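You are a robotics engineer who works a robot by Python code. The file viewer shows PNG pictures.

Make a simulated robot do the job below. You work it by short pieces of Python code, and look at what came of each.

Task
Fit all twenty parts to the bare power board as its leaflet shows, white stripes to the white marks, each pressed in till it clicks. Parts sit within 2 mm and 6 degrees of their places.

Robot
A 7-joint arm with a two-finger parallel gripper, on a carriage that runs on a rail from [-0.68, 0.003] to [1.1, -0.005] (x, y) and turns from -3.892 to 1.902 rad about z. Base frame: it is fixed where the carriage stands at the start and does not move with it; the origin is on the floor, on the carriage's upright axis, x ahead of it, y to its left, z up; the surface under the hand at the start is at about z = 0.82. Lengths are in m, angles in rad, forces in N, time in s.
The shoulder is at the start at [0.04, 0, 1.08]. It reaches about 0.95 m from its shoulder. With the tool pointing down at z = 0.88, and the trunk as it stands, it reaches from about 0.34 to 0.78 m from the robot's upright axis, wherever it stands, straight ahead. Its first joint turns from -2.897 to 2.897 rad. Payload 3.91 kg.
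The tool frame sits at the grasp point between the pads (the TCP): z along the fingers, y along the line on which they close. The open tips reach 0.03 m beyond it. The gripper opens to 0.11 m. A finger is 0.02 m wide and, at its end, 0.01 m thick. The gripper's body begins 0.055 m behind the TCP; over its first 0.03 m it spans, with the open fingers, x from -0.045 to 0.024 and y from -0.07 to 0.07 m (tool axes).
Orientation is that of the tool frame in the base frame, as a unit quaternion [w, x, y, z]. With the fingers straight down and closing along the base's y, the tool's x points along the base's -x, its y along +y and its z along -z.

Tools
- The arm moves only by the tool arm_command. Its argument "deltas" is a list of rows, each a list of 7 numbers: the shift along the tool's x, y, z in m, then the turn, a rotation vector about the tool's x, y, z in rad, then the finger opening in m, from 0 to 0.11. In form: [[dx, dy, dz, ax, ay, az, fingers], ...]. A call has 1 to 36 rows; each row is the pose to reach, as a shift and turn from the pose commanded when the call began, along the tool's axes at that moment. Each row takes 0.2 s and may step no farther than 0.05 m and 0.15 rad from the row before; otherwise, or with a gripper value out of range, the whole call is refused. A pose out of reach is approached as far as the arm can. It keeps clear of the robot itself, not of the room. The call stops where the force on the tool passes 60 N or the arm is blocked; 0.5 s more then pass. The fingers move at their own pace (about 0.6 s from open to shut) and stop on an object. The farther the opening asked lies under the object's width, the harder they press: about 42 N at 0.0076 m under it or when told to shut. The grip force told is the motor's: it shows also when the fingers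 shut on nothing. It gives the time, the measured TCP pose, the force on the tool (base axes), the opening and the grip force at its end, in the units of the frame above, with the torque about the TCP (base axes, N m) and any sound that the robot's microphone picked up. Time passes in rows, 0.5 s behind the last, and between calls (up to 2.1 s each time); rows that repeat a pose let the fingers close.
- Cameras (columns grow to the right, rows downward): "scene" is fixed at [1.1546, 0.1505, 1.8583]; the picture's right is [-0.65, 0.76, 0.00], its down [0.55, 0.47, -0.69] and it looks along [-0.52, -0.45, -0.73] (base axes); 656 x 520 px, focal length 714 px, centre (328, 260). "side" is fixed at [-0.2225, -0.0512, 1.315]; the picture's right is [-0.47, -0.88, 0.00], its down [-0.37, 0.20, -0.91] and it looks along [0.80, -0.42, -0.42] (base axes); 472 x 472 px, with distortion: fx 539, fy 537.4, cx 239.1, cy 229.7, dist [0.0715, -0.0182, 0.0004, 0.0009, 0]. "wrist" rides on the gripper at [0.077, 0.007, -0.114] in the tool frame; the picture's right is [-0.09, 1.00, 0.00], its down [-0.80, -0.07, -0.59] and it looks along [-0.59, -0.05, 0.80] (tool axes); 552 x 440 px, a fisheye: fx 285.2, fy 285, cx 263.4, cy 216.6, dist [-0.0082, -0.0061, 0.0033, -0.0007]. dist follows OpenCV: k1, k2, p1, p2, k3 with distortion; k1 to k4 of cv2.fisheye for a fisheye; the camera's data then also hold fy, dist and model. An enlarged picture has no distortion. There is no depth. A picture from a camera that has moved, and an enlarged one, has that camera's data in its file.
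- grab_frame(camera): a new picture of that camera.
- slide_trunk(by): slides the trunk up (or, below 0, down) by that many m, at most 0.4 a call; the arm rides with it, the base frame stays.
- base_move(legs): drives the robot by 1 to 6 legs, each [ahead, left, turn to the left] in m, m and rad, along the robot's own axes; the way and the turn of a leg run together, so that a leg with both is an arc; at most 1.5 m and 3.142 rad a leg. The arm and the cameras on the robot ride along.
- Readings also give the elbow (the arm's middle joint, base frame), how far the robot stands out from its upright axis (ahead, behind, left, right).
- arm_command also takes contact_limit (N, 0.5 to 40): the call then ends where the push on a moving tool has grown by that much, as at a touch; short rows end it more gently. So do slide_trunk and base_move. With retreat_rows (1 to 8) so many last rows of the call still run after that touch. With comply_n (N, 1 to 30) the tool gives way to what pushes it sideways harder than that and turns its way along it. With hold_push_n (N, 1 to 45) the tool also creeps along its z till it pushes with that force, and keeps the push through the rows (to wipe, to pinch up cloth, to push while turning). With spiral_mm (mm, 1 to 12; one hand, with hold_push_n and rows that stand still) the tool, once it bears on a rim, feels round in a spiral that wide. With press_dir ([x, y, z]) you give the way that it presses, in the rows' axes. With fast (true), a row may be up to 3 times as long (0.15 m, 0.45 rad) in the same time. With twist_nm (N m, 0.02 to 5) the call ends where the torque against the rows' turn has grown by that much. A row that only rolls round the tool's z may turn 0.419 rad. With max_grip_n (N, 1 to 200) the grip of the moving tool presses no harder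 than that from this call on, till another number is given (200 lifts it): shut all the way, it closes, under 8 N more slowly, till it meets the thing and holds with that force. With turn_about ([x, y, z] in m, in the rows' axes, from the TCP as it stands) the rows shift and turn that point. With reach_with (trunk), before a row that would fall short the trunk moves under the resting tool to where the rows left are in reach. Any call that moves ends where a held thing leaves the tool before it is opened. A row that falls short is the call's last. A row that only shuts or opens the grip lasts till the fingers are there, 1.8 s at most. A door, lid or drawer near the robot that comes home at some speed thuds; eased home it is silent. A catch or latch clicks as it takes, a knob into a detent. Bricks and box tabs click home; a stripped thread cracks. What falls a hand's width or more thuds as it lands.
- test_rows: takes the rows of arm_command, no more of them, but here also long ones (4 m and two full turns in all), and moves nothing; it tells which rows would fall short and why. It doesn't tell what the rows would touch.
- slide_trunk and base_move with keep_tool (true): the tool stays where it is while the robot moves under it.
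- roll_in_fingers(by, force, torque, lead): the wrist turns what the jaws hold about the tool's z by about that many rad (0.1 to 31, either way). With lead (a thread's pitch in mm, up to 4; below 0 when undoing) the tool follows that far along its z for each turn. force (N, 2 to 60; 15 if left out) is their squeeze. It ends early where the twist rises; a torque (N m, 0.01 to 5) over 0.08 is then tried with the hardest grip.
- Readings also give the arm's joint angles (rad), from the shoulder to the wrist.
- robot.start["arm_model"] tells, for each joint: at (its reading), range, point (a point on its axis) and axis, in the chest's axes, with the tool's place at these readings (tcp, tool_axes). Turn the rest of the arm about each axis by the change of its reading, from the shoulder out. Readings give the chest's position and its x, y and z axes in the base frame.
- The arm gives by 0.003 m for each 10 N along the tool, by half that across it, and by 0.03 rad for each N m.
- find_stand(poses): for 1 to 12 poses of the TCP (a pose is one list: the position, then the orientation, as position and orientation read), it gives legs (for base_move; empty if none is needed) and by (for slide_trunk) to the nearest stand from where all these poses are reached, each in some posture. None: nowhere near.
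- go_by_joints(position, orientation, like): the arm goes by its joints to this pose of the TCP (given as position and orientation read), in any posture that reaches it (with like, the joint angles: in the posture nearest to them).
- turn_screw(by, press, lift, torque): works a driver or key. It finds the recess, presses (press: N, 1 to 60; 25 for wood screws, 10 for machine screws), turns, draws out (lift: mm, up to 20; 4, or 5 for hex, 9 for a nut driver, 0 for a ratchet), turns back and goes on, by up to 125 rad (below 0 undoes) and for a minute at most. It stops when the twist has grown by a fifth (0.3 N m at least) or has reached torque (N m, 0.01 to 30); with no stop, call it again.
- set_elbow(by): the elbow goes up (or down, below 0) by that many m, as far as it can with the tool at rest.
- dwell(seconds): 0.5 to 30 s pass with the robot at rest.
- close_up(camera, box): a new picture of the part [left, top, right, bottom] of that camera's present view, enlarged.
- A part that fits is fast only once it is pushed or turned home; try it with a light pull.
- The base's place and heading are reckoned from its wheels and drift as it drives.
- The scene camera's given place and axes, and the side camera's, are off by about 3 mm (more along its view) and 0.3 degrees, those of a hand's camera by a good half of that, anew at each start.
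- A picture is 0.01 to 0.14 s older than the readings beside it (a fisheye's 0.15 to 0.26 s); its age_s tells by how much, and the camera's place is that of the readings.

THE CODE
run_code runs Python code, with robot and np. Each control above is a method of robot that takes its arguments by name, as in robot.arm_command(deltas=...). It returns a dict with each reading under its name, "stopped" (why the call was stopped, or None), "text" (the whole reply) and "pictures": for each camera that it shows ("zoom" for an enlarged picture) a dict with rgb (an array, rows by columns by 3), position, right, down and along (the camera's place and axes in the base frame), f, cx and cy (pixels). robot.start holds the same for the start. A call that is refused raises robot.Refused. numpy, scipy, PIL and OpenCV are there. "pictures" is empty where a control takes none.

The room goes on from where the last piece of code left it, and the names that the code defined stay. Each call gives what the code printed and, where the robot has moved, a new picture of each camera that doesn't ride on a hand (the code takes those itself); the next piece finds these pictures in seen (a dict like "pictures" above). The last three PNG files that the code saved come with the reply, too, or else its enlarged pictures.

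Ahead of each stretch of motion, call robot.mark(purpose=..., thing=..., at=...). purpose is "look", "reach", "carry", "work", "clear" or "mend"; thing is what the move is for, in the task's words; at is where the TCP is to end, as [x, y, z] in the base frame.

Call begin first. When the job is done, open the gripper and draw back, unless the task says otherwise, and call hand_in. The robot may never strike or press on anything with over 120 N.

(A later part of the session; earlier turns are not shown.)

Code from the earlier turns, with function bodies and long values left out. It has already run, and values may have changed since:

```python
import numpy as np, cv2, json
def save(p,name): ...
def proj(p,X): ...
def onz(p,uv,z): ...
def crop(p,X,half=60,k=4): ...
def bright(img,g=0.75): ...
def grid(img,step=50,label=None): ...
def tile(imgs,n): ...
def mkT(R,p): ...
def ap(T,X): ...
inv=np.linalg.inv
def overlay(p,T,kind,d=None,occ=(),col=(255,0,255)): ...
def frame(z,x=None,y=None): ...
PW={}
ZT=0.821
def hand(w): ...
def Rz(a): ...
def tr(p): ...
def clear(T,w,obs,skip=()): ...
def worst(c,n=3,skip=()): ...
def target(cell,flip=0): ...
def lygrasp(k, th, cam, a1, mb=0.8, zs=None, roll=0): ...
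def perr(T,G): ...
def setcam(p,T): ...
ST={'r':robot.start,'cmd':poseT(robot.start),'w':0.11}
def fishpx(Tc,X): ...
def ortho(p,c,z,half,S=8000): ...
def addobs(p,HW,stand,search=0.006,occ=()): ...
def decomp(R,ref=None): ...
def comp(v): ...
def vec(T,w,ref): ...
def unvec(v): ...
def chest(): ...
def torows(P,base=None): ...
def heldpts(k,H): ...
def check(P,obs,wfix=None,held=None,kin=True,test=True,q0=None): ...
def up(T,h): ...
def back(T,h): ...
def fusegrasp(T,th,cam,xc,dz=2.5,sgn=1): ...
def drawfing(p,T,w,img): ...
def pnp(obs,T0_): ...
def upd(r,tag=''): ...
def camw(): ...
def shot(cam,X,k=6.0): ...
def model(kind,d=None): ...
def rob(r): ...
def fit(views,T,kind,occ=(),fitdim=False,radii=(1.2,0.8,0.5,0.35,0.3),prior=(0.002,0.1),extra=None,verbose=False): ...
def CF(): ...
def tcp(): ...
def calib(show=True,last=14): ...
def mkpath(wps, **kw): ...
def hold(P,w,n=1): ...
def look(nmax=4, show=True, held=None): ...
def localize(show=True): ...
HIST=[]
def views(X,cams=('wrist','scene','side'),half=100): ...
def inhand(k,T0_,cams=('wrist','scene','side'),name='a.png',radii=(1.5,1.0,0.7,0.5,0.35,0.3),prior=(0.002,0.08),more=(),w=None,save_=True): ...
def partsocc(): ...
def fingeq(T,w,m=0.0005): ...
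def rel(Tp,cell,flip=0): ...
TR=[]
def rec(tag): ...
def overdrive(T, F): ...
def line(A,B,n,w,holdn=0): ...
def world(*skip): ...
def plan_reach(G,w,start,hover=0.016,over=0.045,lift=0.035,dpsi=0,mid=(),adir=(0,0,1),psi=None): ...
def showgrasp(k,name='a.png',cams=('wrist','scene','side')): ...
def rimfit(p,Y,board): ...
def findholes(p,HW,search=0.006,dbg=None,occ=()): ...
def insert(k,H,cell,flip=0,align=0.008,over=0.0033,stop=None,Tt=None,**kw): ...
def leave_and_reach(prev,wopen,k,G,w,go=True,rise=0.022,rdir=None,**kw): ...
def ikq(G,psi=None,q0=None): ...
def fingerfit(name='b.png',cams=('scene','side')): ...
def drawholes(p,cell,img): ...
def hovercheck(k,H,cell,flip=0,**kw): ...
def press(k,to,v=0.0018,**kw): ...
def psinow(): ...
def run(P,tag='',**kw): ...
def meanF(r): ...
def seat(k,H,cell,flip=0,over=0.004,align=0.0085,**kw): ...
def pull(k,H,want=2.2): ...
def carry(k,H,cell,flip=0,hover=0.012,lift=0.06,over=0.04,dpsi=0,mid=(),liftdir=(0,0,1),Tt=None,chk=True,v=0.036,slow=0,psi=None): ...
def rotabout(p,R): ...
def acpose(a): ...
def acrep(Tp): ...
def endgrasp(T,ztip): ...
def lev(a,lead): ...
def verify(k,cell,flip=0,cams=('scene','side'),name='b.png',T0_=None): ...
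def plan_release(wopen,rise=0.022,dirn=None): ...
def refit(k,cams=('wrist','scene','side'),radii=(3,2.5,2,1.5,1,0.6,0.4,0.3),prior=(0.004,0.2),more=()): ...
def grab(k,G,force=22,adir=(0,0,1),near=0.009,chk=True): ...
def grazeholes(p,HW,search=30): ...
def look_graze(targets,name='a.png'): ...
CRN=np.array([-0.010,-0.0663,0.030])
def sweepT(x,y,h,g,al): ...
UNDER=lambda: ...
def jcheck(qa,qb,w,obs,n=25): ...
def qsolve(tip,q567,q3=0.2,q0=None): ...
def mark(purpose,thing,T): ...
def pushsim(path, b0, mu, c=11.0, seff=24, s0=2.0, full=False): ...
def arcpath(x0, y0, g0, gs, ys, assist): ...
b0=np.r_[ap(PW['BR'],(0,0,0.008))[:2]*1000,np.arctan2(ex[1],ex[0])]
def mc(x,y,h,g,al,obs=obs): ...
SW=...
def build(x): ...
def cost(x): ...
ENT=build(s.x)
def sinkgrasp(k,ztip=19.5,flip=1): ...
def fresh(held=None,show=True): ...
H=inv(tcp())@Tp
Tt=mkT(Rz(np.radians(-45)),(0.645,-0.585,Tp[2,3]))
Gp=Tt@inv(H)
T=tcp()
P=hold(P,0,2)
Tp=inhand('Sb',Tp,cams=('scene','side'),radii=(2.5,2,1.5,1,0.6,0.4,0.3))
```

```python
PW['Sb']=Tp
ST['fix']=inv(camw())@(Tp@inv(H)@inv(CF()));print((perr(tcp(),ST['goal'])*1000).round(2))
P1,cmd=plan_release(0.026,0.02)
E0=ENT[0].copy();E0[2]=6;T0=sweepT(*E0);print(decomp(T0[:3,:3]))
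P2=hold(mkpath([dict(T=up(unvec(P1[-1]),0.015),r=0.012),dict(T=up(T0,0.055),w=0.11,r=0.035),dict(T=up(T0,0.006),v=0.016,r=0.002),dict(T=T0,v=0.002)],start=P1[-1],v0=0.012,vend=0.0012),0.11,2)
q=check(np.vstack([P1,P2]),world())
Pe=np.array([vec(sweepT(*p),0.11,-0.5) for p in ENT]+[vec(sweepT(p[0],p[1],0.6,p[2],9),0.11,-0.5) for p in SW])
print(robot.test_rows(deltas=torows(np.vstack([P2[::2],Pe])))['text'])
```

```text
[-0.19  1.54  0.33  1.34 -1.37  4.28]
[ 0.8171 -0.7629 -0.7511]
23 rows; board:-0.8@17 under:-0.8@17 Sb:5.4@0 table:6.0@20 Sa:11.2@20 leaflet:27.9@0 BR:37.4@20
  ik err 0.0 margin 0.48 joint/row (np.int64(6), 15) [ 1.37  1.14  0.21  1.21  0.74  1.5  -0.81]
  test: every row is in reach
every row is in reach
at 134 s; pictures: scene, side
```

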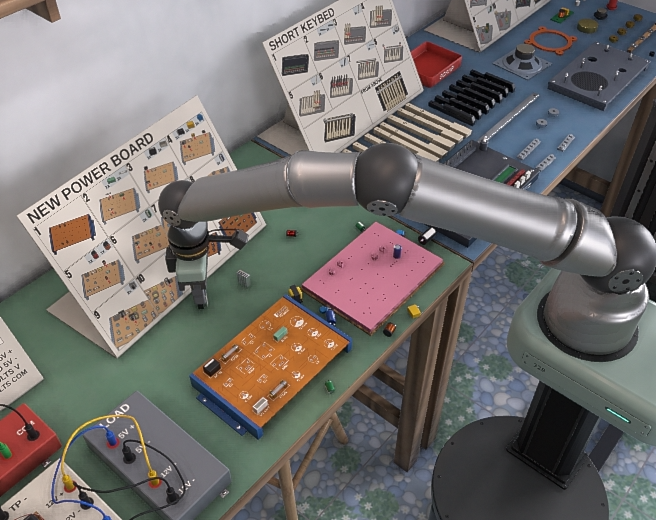

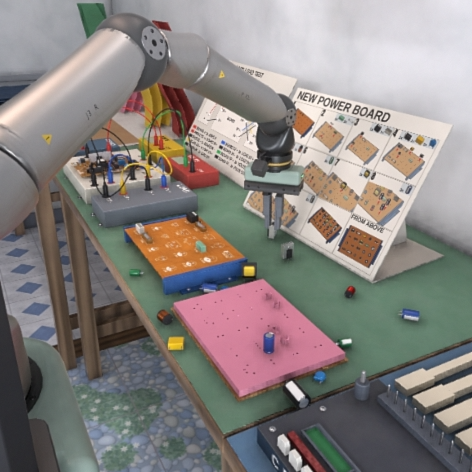

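```python
P2=hold(mkpath([dict(T=up(unvec(P1[-1]),0.015),r=0.012),dict(T=tr((-0.008,-0.026,0.05))@T0,w=0.11,r=0.03),dict(T=tr((-0.001,-0.004,0.005))@T0,v=0.016,r=0.002),dict(T=T0,v=0.002)],start=P1[-1],v0=0.012,vend=0.0012),0.11,2)
q=check(np.vstack([P1,P2]),world())
mark('clear','heat sink',unvec(P1[-1]));r=run(P1,'release',base=cmd)
mark('reach','bridge',T0);r=run(P2,'to gap',base=ST['goal']);look();rec('gap')
X=ap(tcp(),CRN);print(X);vs=views(X,half=120)
save(tile([drawfing(v,tcp(),ST['r']['gripper_width'],v['rgb'].copy()) for v in vs],3),'a.png');save(cv2.resize(ST['full'],None,fx=2,fy=2),'b.png')
```

```text
23 rows; under:4.1@17 board:4.1@17 Sb:5.4@0 table:6.0@20 Sa:11.2@20 leaflet:27.9@0 BR:37.4@20
  ik err 0.0 margin 0.42 joint/row (np.int64(6), 14) [ 1.38  1.14  0.22  1.21  0.74  1.5  -0.81]
  test: every row is in reach
[release] n=5 t=135.7 stop=None F=[0.4, 0.1, 0.1] M=[0.02, 0.02, -0.01] w=25.5 g=0.1 q=[ 0.85  1.08 -0.39  1.02  0.39  1.11 -0.44] []
[to gap] n=18 t=139.4 stop=None F=[0.2, 0.5, -0.8] M=[0.01, 0.0, 0.0] w=110.0 g=0.0 q=[ 1.27  1.12  0.03  1.21  0.88  1.57 -0.87] ['mean force: [-0.08, 0.28, -0.04]']
seen-read [ 1.34 -1.21 -0.75 -0.33  1.43 -1.59] n 31 res 0.12 sig [0.04 0.06 0.08] 
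goal-seen [-0.44  0.88  0.66 -4.35 -6.35  7.39]
[ 0.624  -0.4886  0.8263]
at 139 s; pictures: scene, side, a.png, b.png
```

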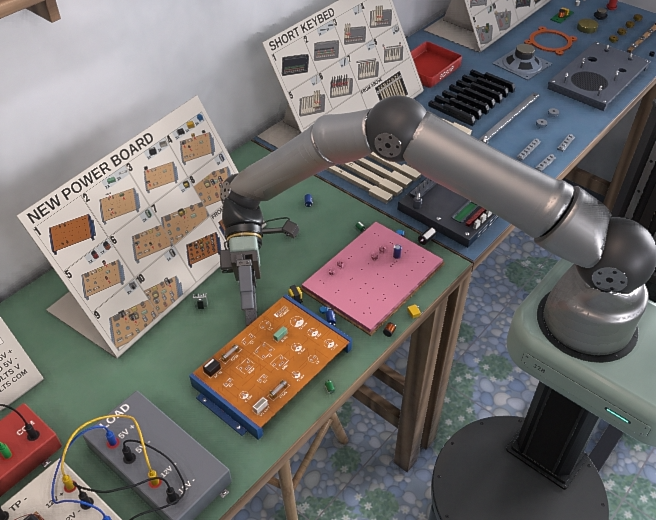

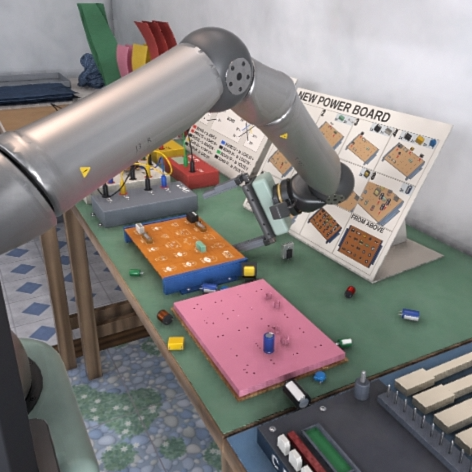

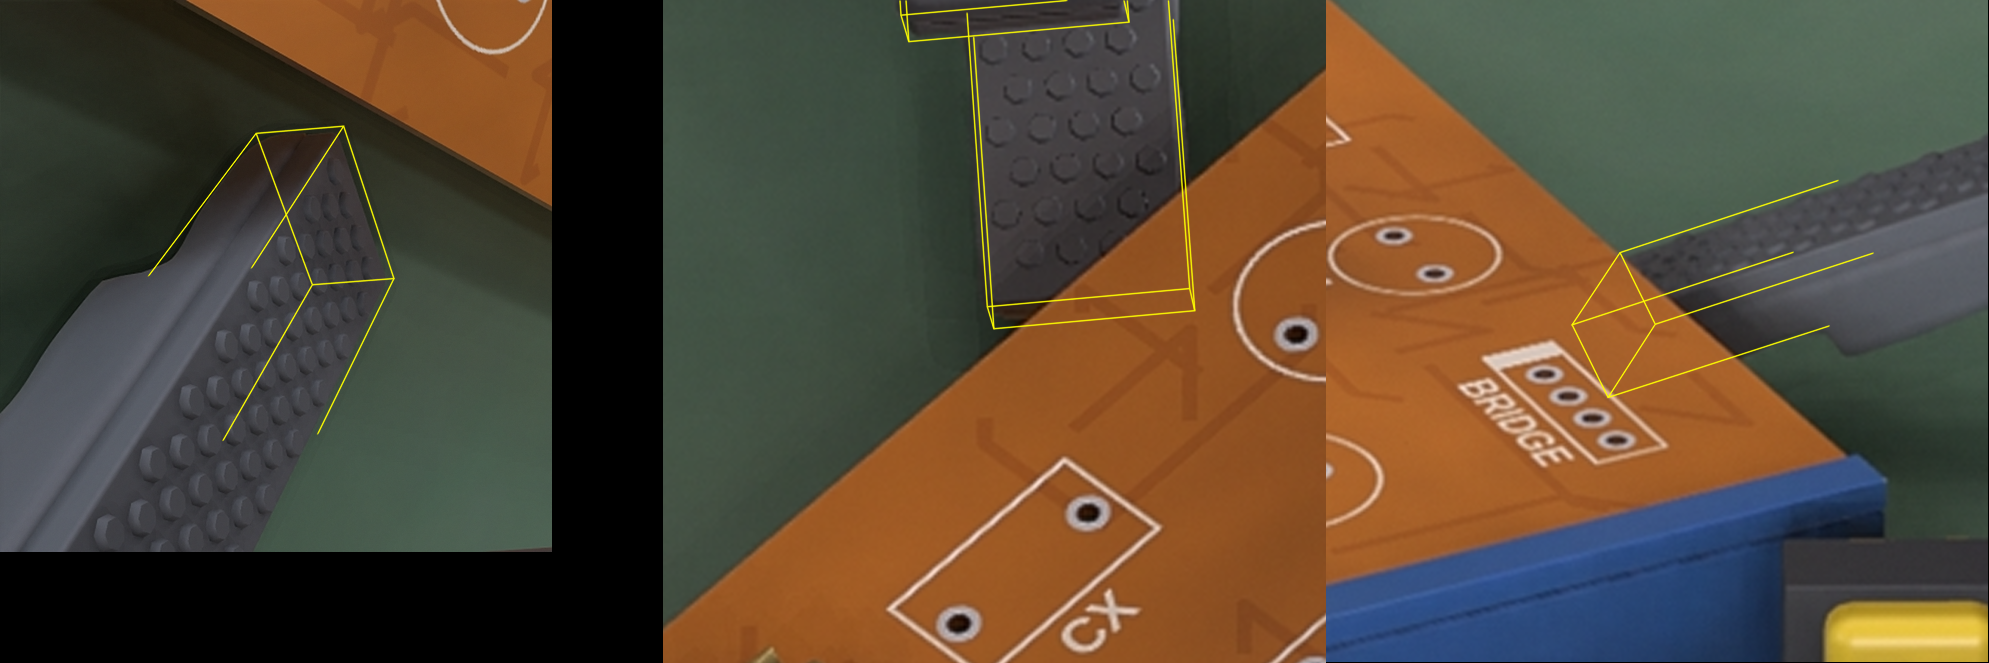

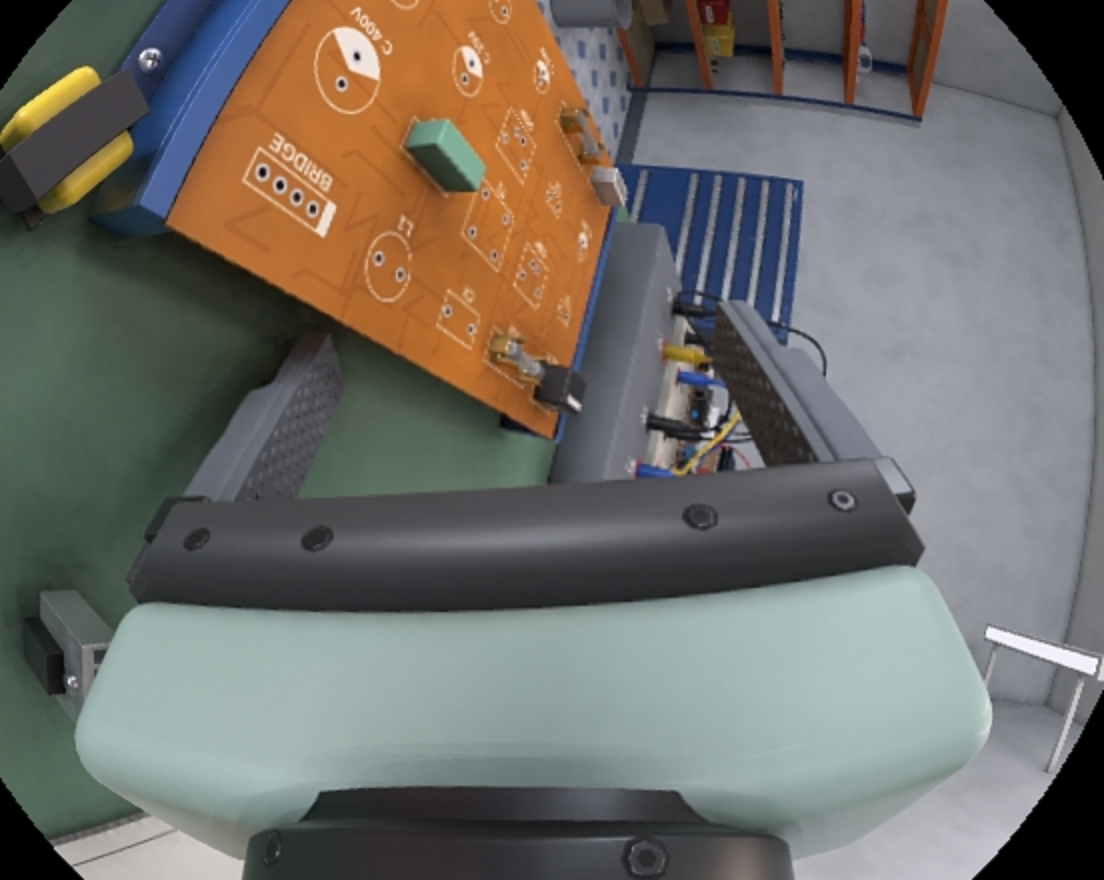

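```python
F_,B_=hand(0.11);T=tcp();ims=[]
for cam,X,k in(('side',ap(T,(0,-0.04,-0.06)),4.5),('scene',ap(T,(0,0,-0.08)),5)):
    p=shot(cam,X,k);im=cv2.resize(bright(p['rgb'],0.8),None,fx=1.7,fy=1.7);ims.append(im.copy())
    for P_,col in((F_,(255,255,0)),(B_,(255,0,255))):
        uv=(proj(p,ap(T,P_))+0.5)*1.7-0.5;m=np.zeros(im.shape[:2],np.uint8)
        for u in uv: cv2.circle(m,tuple(np.round(u).astype(int)),9,1,-1)
        m=cv2.erode(m,cv2.getStructuringElement(cv2.MORPH_ELLIPSE,(17,17)));cs,_=cv2.findContours(m,cv2.RETR_EXTERNAL,cv2.CHAIN_APPROX_NONE);cv2.drawContours(im,cs,-1,col,1)
    save(im,'a.png' if cam=='side' else 'b.png')
```

```text
at 139 s; pictures: a.png, b.png
```

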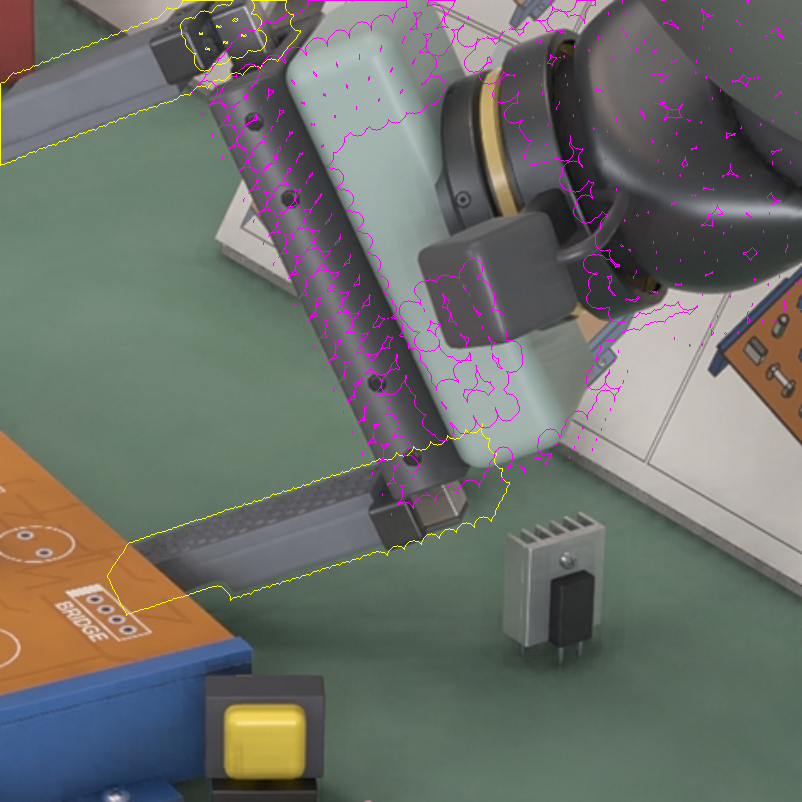

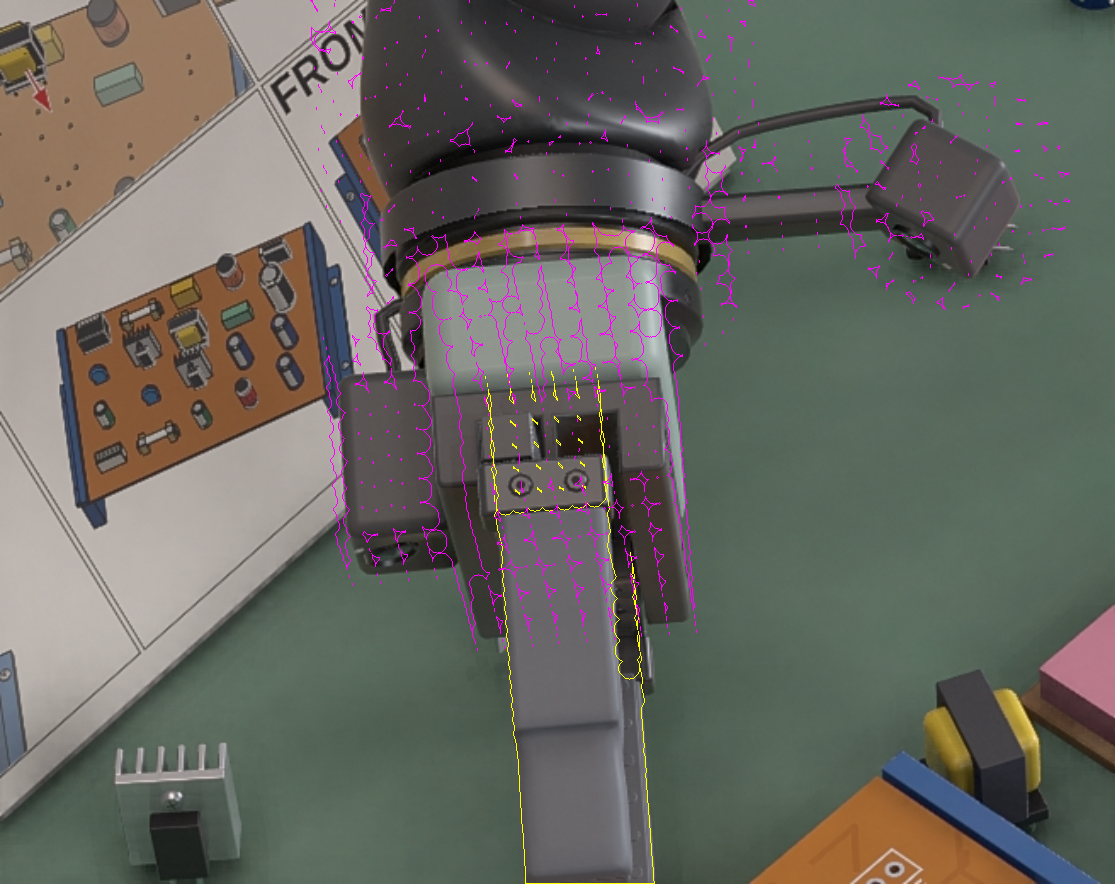

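```python
wps=[dict(T=sweepT(*p),r=0.01) for p in ENT[1:]]
P=hold(mkpath(wps,v=0.005,om=0.04,v0=0.003,vend=0.0015),0.11,2);check(P,world())
mark('reach','bridge',sweepT(*ENT[-1]));r=run(P,'enter',contact_limit=3.5);look();rec('deep')
def swstate():
    T=tcp();X=ap(T,CRN);z=T[:3,2];s=np.r_[X[:2]*1000,(X[2]-ZT)*1000,np.degrees(np.arctan2(z[0],z[1])),np.degrees(-np.arcsin(z[2]))];print('corner x,y,h,gamma,pitch',s.round(1),'roll',np.degrees(T[2,0]).round(1),worst(clear(T,0.11,world('BR')),6));return s
swstate();save(cv2.resize(ST['full'],None,fx=2,fy=2),'b.png');save(bright(shot('side',ap(tcp(),(0,-0.02,-0.1)),3.5)['rgb']),'a.png')
```

```text
22 rows; table:1.3@19 under:2.9@11 board:3.4@11 board*:3.4@19 Sa*:3.9@12 Sa:6.5@2 BR:6.9@17
  ik err 0.0 margin 0.12 joint/row (np.int64(6), 19) [ 1.43  1.36  0.49  1.04  0.44  1.88 -0.81]
  test: every row is in reach
[enter] n=22 t=144.0 stop=None F=[0.2, 0.1, 0.8] M=[0.01, 0.03, -0.01] w=110.0 g=0.1 q=[ 1.29  1.3   0.19  1.04  0.65  1.96 -0.96] ['mean force: [0.0, -0.31, 0.3]']
seen-read [ 0.26  0.89 -0.26  2.29  1.5   0.21] n 22 res 0.13 sig [0.05 0.04 0.07] 
goal-seen [ 0.76 -0.5  -1.42  2.38  1.35 -6.71]
corner x,y,h,gamma,pitch [ 614.2 -411.1    2.9   18.6    9.1] roll -0.1 ['under:1.7', 'board:2.2', 'table:2.7', 'board*:3.3', 'R:8.6', 'rail*:13.4']
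at 144 s; pictures: scene, side, b.png, a.png
```

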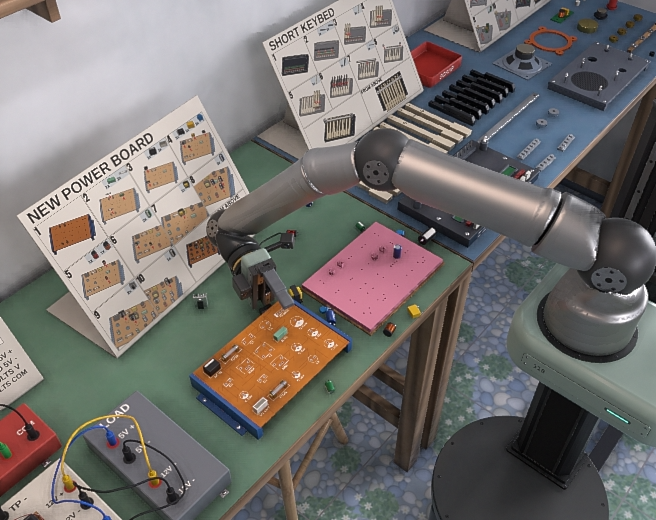

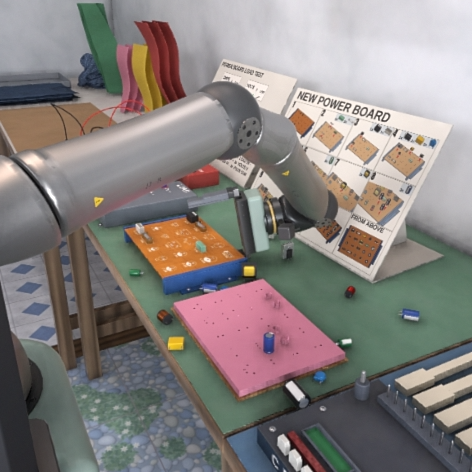

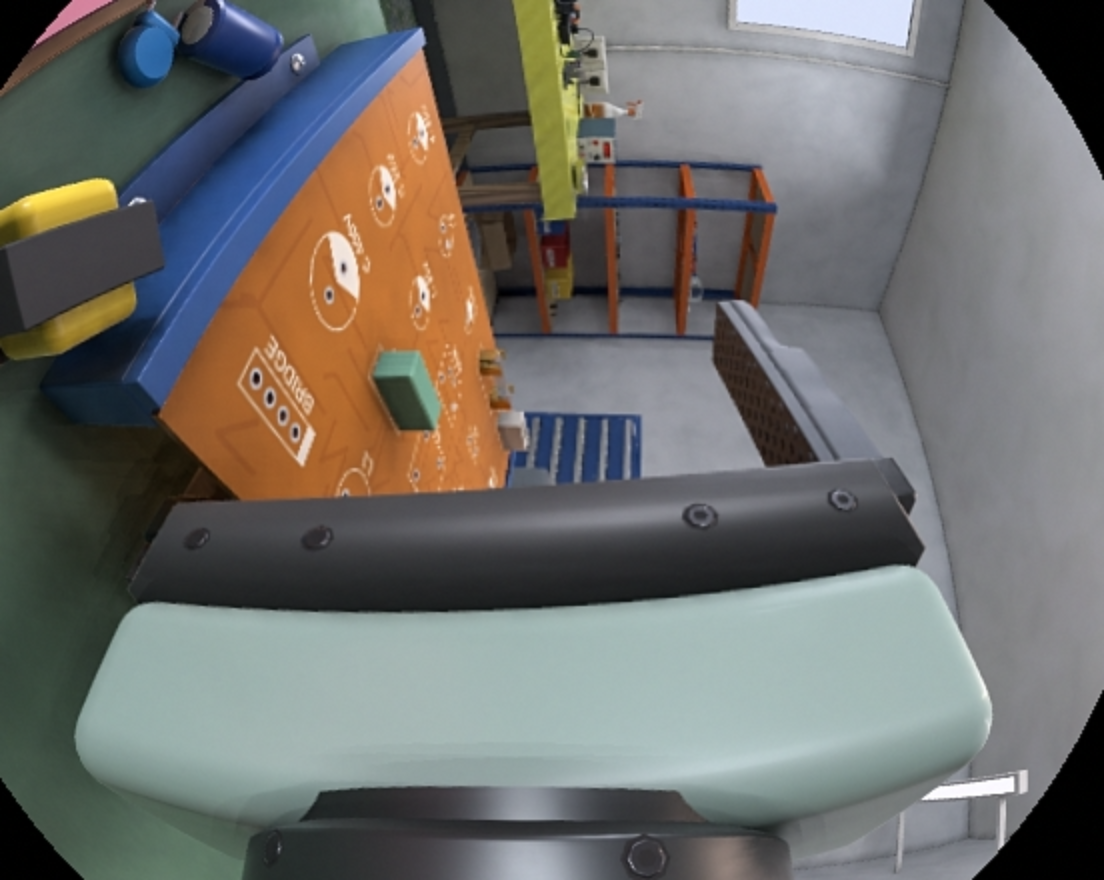

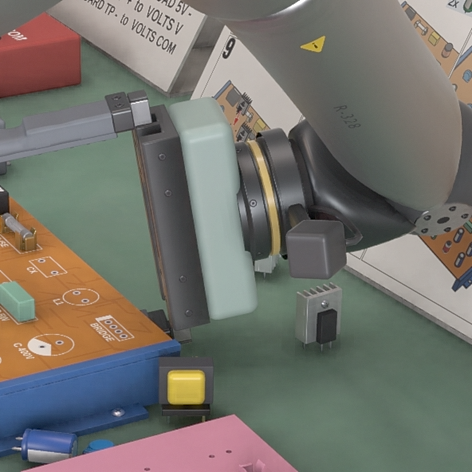

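```python
s0=swstate();cmd=tcp();end=up(cmd,-0.0042)
mark('reach','bridge',up(cmd,-0.003));r=run(line(cmd,end,5,0.11,2),'lower',contact_limit=1.5);look();rec('low');swstate()
```

```text
corner x,y,h,gamma,pitch [ 614.2 -411.1    2.9   18.6    9.1] roll -0.1 ['under:1.7', 'board:2.2', 'table:2.7', 'board*:3.3', 'R:8.6', 'rail*:13.4']
[lower] n=7 t=145.6 stop=stopped in row 6: the force on the tool changed by as much as was asked; the commanded pose now lies on the row's line, as far along as the tool got F=[1.0, 0.1, 0.8] M=[0.06, 0.04, 0.01] w=109.4 g=0.0 q=[ 1.29  1.31  0.19  1.03  0.65  1.96 -0.96] ["stopped in row 6: the force on the tool changed by as much as was asked; the commanded pose now lies on the row's line, as far along as the tool got"]
seen-read [ 1.56 -0.57  0.44  2.7   0.53 -1.04] n 20 res 0.18 sig [0.05 0.05 0.08] 
goal-seen [-0.71  0.36 -0.29 -0.61 -0.15  0.44]
corner x,y,h,gamma,pitch [ 614.9 -411.4   -1.    18.7    9.1] roll -0.1 ['table:-1.2', 'under*:3.4', 'board*:3.4', 'board:6.0', 'Sa*:11.1', 'leaflet*:11.1']
at 146 s; pictures: scene, side, 785_zoom.png, 786_zoom.png, 787_zoom.png
```

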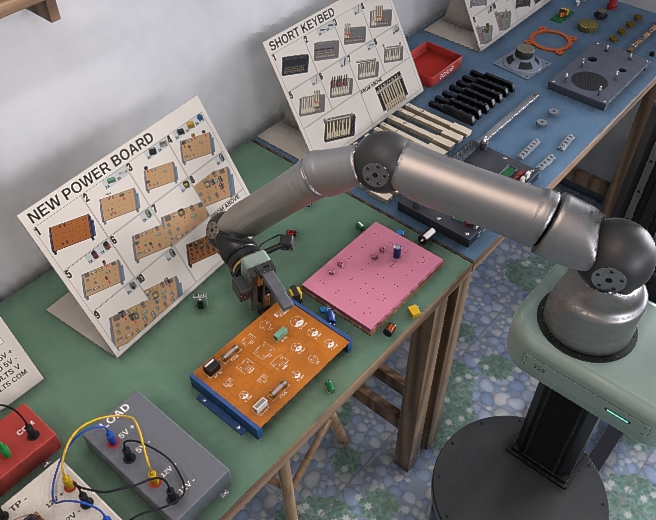

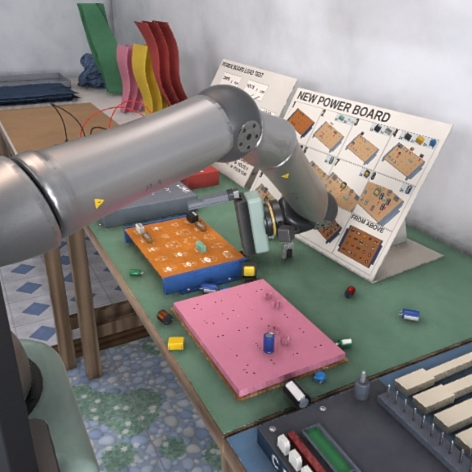

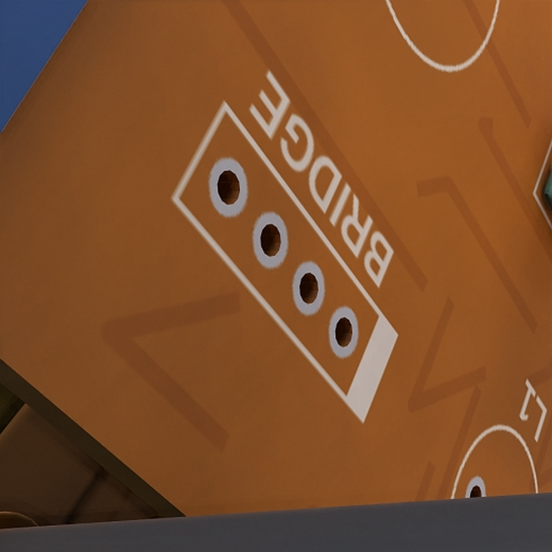

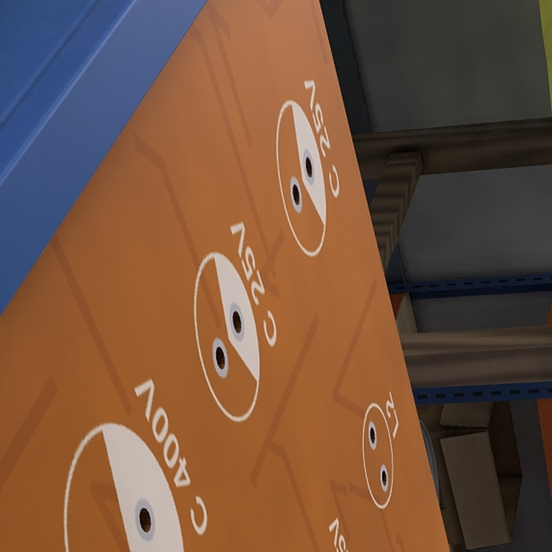

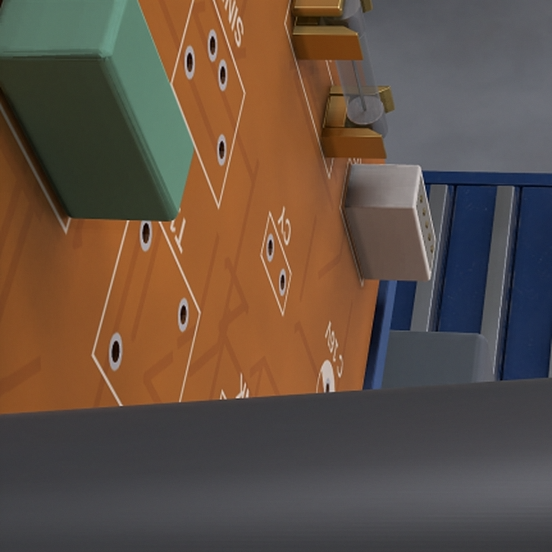

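```python
HS_=-0.4
wps=[dict(T=sweepT(618,-411.5,HS_,19,9),r=0.002)]+[dict(T=sweepT(p[0],p[1],HS_,p[2],9),r=0.01) for p in SW[1:6]]
P=hold(mkpath(wps,v=0.005,om=0.05,v0=0.002,vend=0.002),0.11,1);check(P,world('BR'))
mark('work','bridge',wps[-1]['T']);r=run(P,'sweep1',contact_limit=6);look();rec('sweep1');s1=swstate();save(cv2.resize(ST['full'],None,fx=2,fy=2),'b.png')
```

```text
19 rows; table:-0.6@0 under*:2.6@5 board*:2.8@5 board:5.3@4 arm-leaflet:10.5@2 leaflet*:10.8@2 R:11.4@1
  ik err 0.0 margin 0.06 joint/row (np.int64(6), 0) [ 1.43  1.31  0.45  1.14  0.73  1.59 -0.76]
  test: every row is in reach
[sweep1] n=19 t=149.8 stop=None F=[-0.6, 0.2, 0.7] M=[0.01, 0.02, -0.02] w=109.6 g=0.1 q=[ 1.32  1.27  0.23  1.14  0.91  1.68 -0.85] []
seen-read [ 1.25  0.49  0.69  3.75  1.74 -3.54] n 28 res 0.13 sig [0.02 0.03 0.04] 
goal-seen [ 0.29 -0.2  -0.69 -2.86 -1.97  2.75]
corner x,y,h,gamma,pitch [ 677.3 -439.     0.3   40.1    8.9] roll 0.2 ['table:0.1', 'under*:5.3', 'board*:5.3', 'board:6.2', 'Sa*:13.5', 'clip:18.7']
at 150 s; pictures: scene, side, b.png
```

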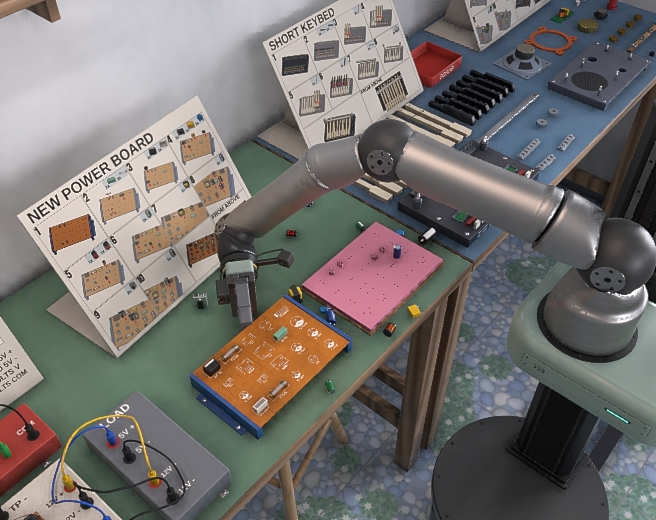

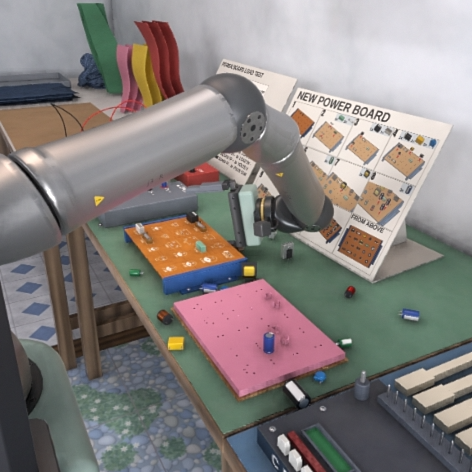

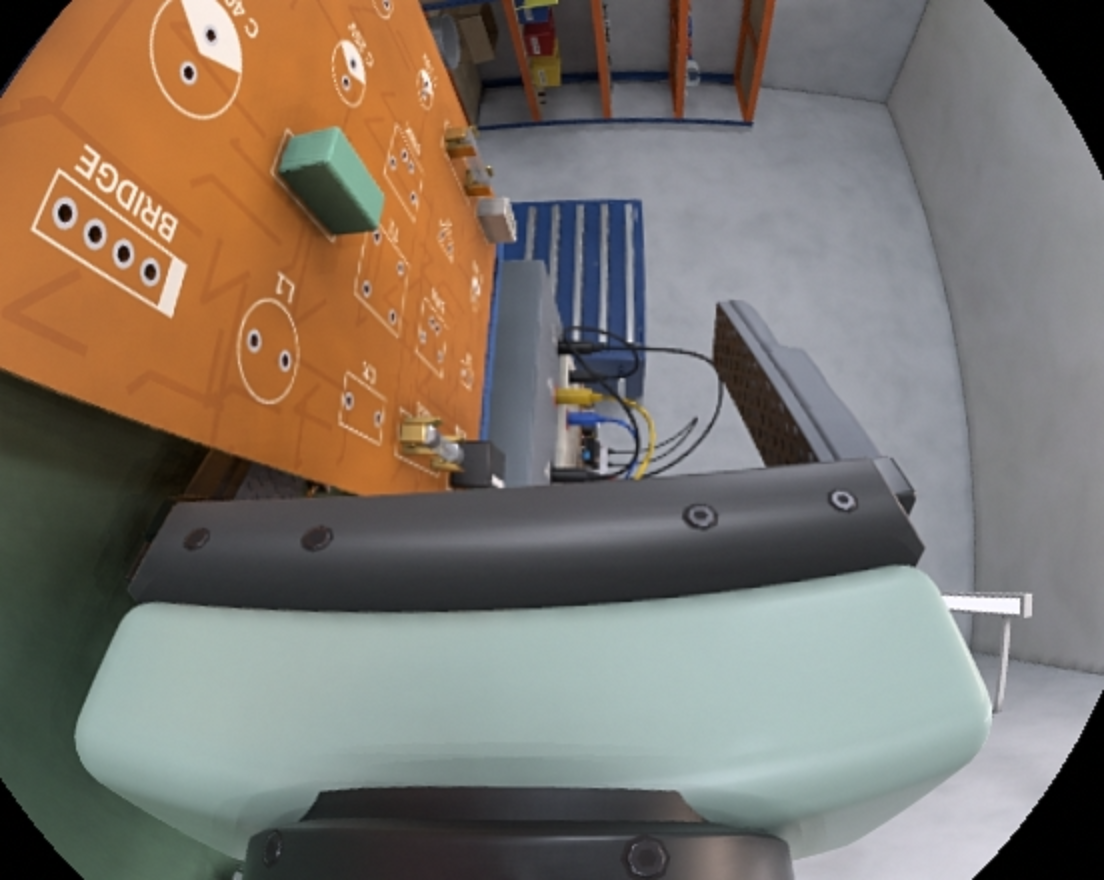

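```python
p=shot('wrist',(0.668,-0.468,ZT+0.003));save(cv2.resize(bright(p['rgb'],0.5),None,fx=1.6,fy=1.6),'a.png');print(camw()[:3,3])
```

```text
[ 0.5284 -0.4844  0.917 ]
at 150 s; pictures: a.png
```

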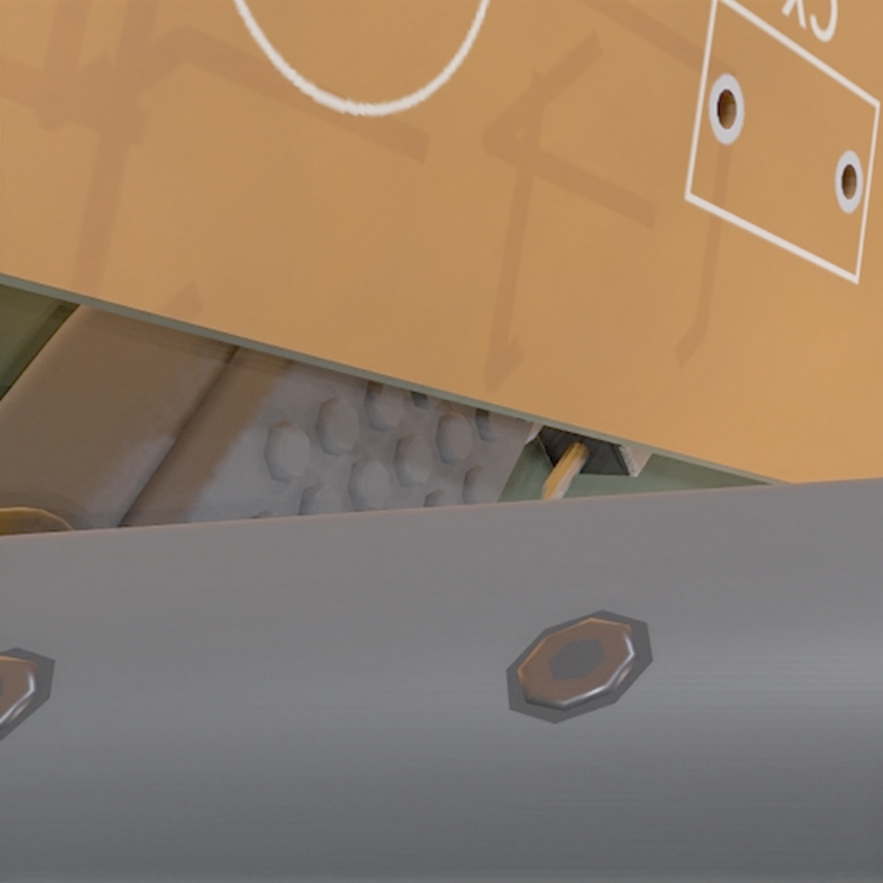

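```python
print('pin root',onz(p,np.array([583,450])/1.6,ZT+0.0025)*1000,'corner',onz(p,np.array([636,476])/1.6,ZT)*1000)
def brT(x,y,g):
    g=np.radians(g);d=np.array([np.sin(g),np.cos(g),0]);return mkT(frame(d,x=(np.cos(g),-np.sin(g),0)),np.array([x/1000,y/1000,ZT+0.0025])-0.008*d)
old=PW['BR']
for g,x,y in((90,695,-529),(75,695,-535),(65,695,-545),(60,700,-555),(50,705,-565)):
    PW['BR']=brT(x,y,g);gr=np.radians(g);cr=np.array([x,y])-np.array([[np.cos(gr),np.sin(gr)],[-np.sin(gr),np.cos(gr)]])@[12,-15]
    print(g,x,y,'sweep end',worst(clear(sweepT(cr[0],cr[1],0.5,g,9),0.11,world('BR')),4,skip=('table',)))
    for th in(45,40):
      for cam in(-1,1):
        G=lygrasp('BR',th,cam,20*np.cos(np.radians(th))+0.5,0.4);Gp=target('BR')@inv(PW['BR'])@G
        print('   ',th,cam,worst(clear(G,0.032,world('BR')),3,skip=('table',)),ikq(G)[0],'psi %.2f'%decomp(G[:3,:3])[2])
for th in(45,40):
    for cam in(-1,1):
        G=lygrasp('BR',th,cam,20*np.cos(np.radians(th))+0.5,0.4);Gp=target('BR')@inv(PW['BR'])@G;print('place',th,cam,worst(clear(Gp,0.03,world('BR')),5),ikq(Gp)[0],'psi %.2f'%decomp(Gp[:3,:3])[2])
PW['BR']=old
```

```text
pin root [ 681.4282 -468.2726  823.5   ] corner [ 693.8444 -468.912   821.    ]
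90 695 -529 sweep end ['under*:9.3', 'board*:9.3', 'table*:21.8', 'board:22.4']
    45 -1 ['rail*:17.8', 'AC*:19.1', 'under*:20.1'] e41.1 m0.16 j6 [ 0.71  1.52 -0.16  0.33 -0.36  1.85 -0.78] psi 0.00
    45 1 ['load*:3.1', 'rail*:17.8', 'AC*:19.1'] e41.1 m0.16 j6 [ 0.71  1.52 -0.2   0.33 -0.32  1.85  2.35] psi -3.14
    40 -1 ['AC*:20.1', 'board:22.8', 'under:22.8'] e27.2 m0.20 j6 [ 0.73  1.5  -0.13  0.33 -0.34  1.8  -0.78] psi 0.00
    40 1 ['load*:12.5', 'AC*:20.1', 'board:22.8'] e27.2 m0.21 j6 [ 0.73  1.5  -0.18  0.33 -0.3   1.8   2.35] psi -3.14
75 695 -535 sweep end ['Sa*:13.0', 'table*:21.8', 'Sb*:23.9', 'under:30.1']
    45 -1 ['AC*:4.4', 'plugs*:19.7', 'under:19.8'] e7.3 m0.26 j6 [ 0.69  1.54 -0.15  0.3  -0.49  1.75 -0.98] psi 0.26
    45 1 ['load*:-8.9', 'AC*:4.4', 'under:19.8'] e7.6 m0.27 j6 [ 0.68  1.53 -0.19  0.32 -0.45  1.74  2.16] psi -2.88
    40 -1 ['AC*:10.2', 'under:20.9', 'board:20.9'] e0.0 m0.35 j6 [ 0.7   1.47 -0.14  0.4  -0.44  1.66 -0.96] psi 0.26
    40 1 ['load*:5.5', 'AC*:10.2', 'under:20.9'] e0.0 m0.35 j6 [ 0.69  1.48 -0.2   0.4  -0.38  1.65  2.16] psi -2.88
65 695 -545 sweep end ['Sb*:3.0', 'Sa*:11.7', 'leaflet*:19.3', 'table*:21.8']
    45 -1 ['AC*:4.4', 'rail*:14.7', 'under*:16.4'] e0.0 m0.48 j6 [ 0.66  1.41 -0.16  0.58 -0.55  1.52 -1.03] psi 0.44
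    45 1 ['load*:-7.4', 'AC*:4.4', 'under*:20.0'] e0.0 m0.49 j6 [ 0.64  1.41 -0.22  0.58 -0.49  1.51  2.1 ] psi -2.71
    40 -1 ['AC*:10.4', 'rail*:19.5', 'under*:21.2'] e0.0 m0.56 j6 [ 0.68  1.35 -0.13  0.67 -0.51  1.45 -1.03] psi 0.44
    40 1 ['load*:5.5', 'AC*:10.4', 'under*:25.8'] e0.0 m0.57 j6 [ 0.66  1.35 -0.21  0.67 -0.44  1.43  2.09] psi -2.71
60 700 -555 sweep end ['Sb*:-4.6', 'leaflet*:-3.3', 'Sb:3.7', 'Sa*:16.2']
    45 -1 ['AC*:8.1', 'rail*:17.7', 'under*:19.2'] e0.0 m0.55 j6 [ 0.66  1.39 -0.15  0.62 -0.59  1.45 -1.07] psi 0.52
    45 1 ['load*:-7.4', 'AC*:8.1', 'under*:20.0'] e0.0 m0.56 j6 [ 0.64  1.39 -0.21  0.62 -0.53  1.44  2.05] psi -2.62
    40 -1 ['AC*:13.3', 'rail*:22.3', 'under*:23.8'] e0.0 m0.62 j6 [ 0.68  1.34 -0.13  0.69 -0.54  1.39 -1.08] psi 0.52
    40 1 ['load*:5.5', 'AC*:13.3', 'under*:25.8'] e0.0 m0.63 j6 [ 0.66  1.34 -0.19  0.69 -0.48  1.38  2.04] psi -2.62
50 705 -565 sweep end ['Sb:-3.8', 'leaflet*:-3.4', 'table*:21.8', 'Sa*:39.3']
    45 -1 ['AC*:12.5', 'rail*:15.6', 'under*:16.9'] e0.0 m0.74 j6 [ 0.65  1.3  -0.14  0.81 -0.67  1.27 -1.12] psi 0.70
    45 1 ['load*:-3.9', 'AC*:12.5', 'under*:20.0'] e0.0 m0.75 j6 [ 0.62  1.31 -0.21  0.81 -0.6   1.25  2.  ] psi -2.44
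    40 -1 ['AC*:18.2', 'rail*:21.2', 'under*:22.5'] e0.0 m0.78 j6 [ 0.67  1.27 -0.13  0.84 -0.61  1.22 -1.15] psi 0.70
    40 1 ['load*:8.0', 'AC*:18.2', 'clip*:24.8'] e0.0 m0.79 j2 [ 0.65  1.27 -0.19  0.84 -0.55  1.21  1.97] psi -2.44
place 45 -1 ['rail:-0.3', 'under:0.5', 'board:0.5', 'T1:11.3', 'leaflet*:23.4'] e0.0 m0.33 j6 [ 1.42  1.22  0.57  1.03 -0.14  1.67 -2.53] psi 1.57
place 45 1 ['rail:-0.3', 'under:0.5', 'board:0.5', 'T1:11.3', 'table:30.4'] e0.0 m0.33 j6 [1.21 1.15 0.13 1.03 0.2  1.68 0.4 ] psi -1.58
place 40 -1 ['rail:-0.3', 'under:0.5', 'board:0.5', 'T1:11.2', 'leaflet*:13.6'] e0.0 m0.23 j6 [ 1.4   1.28  0.56  0.94 -0.1   1.78 -2.54] psi 1.57
place 40 1 ['rail:-0.3', 'under:0.5', 'board:0.5', 'T1:11.2', 'Sa*:25.5'] e0.0 m0.22 j6 [1.23 1.22 0.17 0.94 0.19 1.79 0.42] psi -1.58
at 150 s; pictures: none, as the robot has not moved
```

```python
def crn(x,y,g,off=(12,-16)):
    gr=np.radians(g);return np.array([x,y])-np.array([[np.cos(gr),np.sin(gr)],[-np.sin(gr),np.cos(gr)]])@off
S2=np.array([np.r_[crn(*c),c[2]] for c in[(685,-474,51),(692,-492,62),(697,-515,67),(701,-541,67)]]);print(S2.round(1))
path=np.vstack([SW[:6],S2])
for mu in(0.1,0.3,1.0): print(mu,pushsim(path,b0,mu,11))
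wps=[dict(T=sweepT(p[0],p[1],HS_-0.3,p[2],9),r=0.01) for p in S2]
P=hold(mkpath(wps,v=0.005,om=0.05,v0=0.002,vend=0.002),0.11,1);check(P,world('BR'))
mark('work','bridge',wps[-1]['T']);r=run(P,'sweep2',contact_limit=6);look();rec('sweep2');s1=swstate()
X=np.array([0.70,-0.54,ZT]);vs=views(X,half=130);save(tile([bright(v['rgb']) for v in vs],3),'a.png')
```

```text
[[ 689.9 -454.6   51. ]
 [ 700.5 -473.9   62. ]
 [ 707.  -497.7   67. ]
 [ 711.  -523.7   67. ]]
0.1 (np.float64(707.0), np.float64(-538.0), np.float64(-63.0), array([11., -9.]))
0.3 (np.float64(704.0), np.float64(-540.0), np.float64(-67.0), array([ 12., -13.]))
1.0 (np.float64(703.0), np.float64(-540.0), np.float64(-67.0), array([ 12., -14.]))
25 rows; table:-0.9@20 under*:5.5@0 board*:5.5@0 board:6.2@0 Sb*:6.6@23 Sa*:11.1@23 under:11.6@14
  ik err 0.0 margin 0.36 joint/row (np.int64(6), 0) [ 1.36  1.25  0.23  1.19  1.23  1.37 -0.82]
  test: every row is in reach
[sweep2] n=25 t=152.1 stop=stopped in row 9: the force on the tool changed by as much as was asked; the commanded pose now lies on the row's line, as far along as the tool got F=[0.0, -0.2, 3.2] M=[0.07, 0.0, 0.02] w=109.4 g=0.1 q=[ 1.36  1.22  0.25  1.26  1.03  1.5  -0.88] ["stopped in row 9: the force on the tool changed by as much as was asked; the commanded pose now lies on the row's line, as far along as the tool got"]
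seen-read [ 0.77  0.19 -1.03 -0.26 -0.44  1.23] n 22 res 0.1 sig [0.03 0.05 0.05] 
goal-seen [  19.67  -62.63    0.48    3.75    2.41 -262.19]
corner x,y,h,gamma,pitch [ 691.3 -455.6   -1.1   52.     9. ] roll -0.3 ['table:-1.4', 'under*:4.6', 'board*:4.6', 'board:8.7', 'Sa*:12.2', 'clip:18.1']
at 152 s; pictures: scene, side
```

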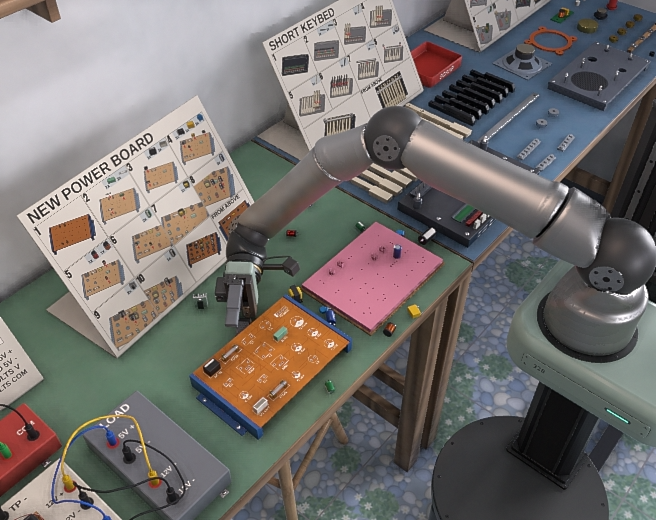

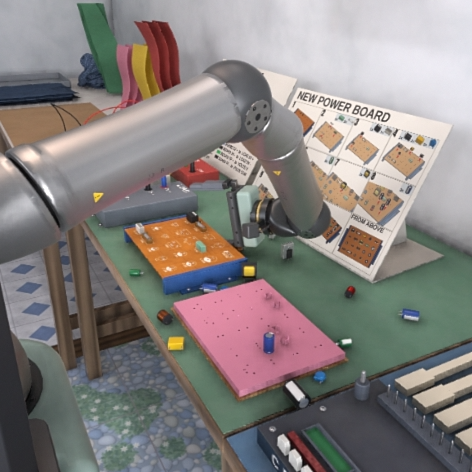

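```python
wps=[dict(T=sweepT(692.3,-457,0.0,52.6,9),r=0.001)]+[dict(T=sweepT(p[0],p[1],0.1,p[2],9),r=0.01) for p in S2[1:]]
P=hold(mkpath(wps,v=0.005,om=0.05,v0=0.002,vend=0.002),0.11,1);check(P,world('BR'),test=False)
mark('work','bridge',wps[-1]['T']);r=run(P,'sweep3',contact_limit=8);look();rec('sweep3');s1=swstate()
X=np.array([0.70,-0.54,ZT]);vs=views(X,half=130);save(tile([bright(v['rgb']) for v in vs],3),'a.png')
```

```text
18 rows; table:-0.1@0 under*:5.7@0 board*:5.7@0 Sb*:6.6@16 board:7.7@0 under:9.8@6 Sa*:11.9@16
  ik err 0.0 margin 0.52 joint/row (np.int64(6), 0) [ 1.35  1.25  0.22  1.19  1.24  1.38 -0.82]
[sweep3] n=18 t=155.9 stop=None F=[-0.1, 0.5, -0.8] M=[0.03, -0.01, -0.02] w=109.8 g=0.0 q=[ 1.39  1.24  0.27  1.21  1.2   1.34 -0.82] []
seen-read [ 1.82  0.45  0.16  0.39 -0.19 -1.5 ] n 7 res 0.13 sig [0.09 0.18 0.18] 
goal-seen [ 1.66 -0.25 -0.9   1.99 -5.02 10.69]
corner x,y,h,gamma,pitch [ 709.  -523.8    0.9   67.6    9.3] roll 0.0 ['table:0.9', 'Sb*:8.2', 'Sa*:13.6', 'table*:22.7', 'leaflet*:31.9', 'under:34.2']
at 156 s; pictures: scene, side
```

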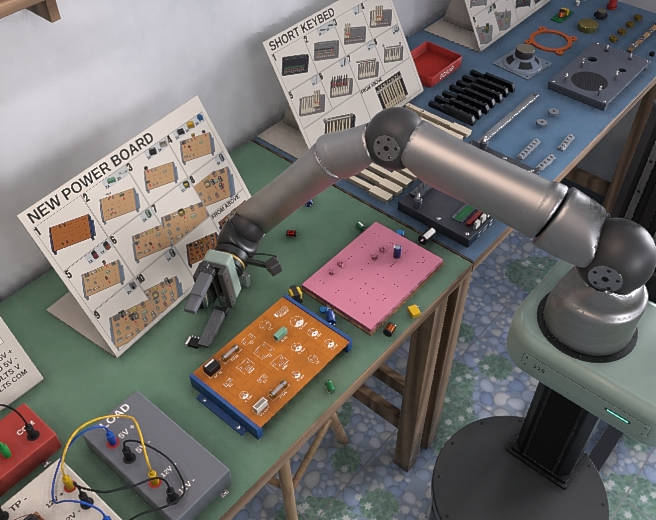

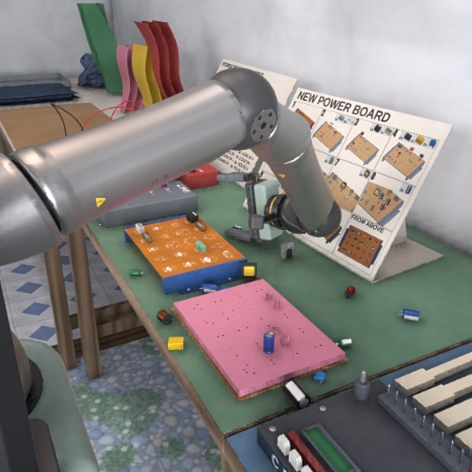

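```python
X=np.array([0.70,-0.54,ZT]);vs=views(X,half=70);PW['BR']=brT(702,-541,67.6)
save(tile([bright(v['rgb']) for v in vs],3),'a.png')
p=shot('scene',X);c=crop(p,X,45,10);save(grid(bright(c['rgb']),100),'b.png');save(overlay(c,PW['BR'],'BR'),'c.png')
```

```text
at 156 s; pictures: a.png, b.png, c.png
```

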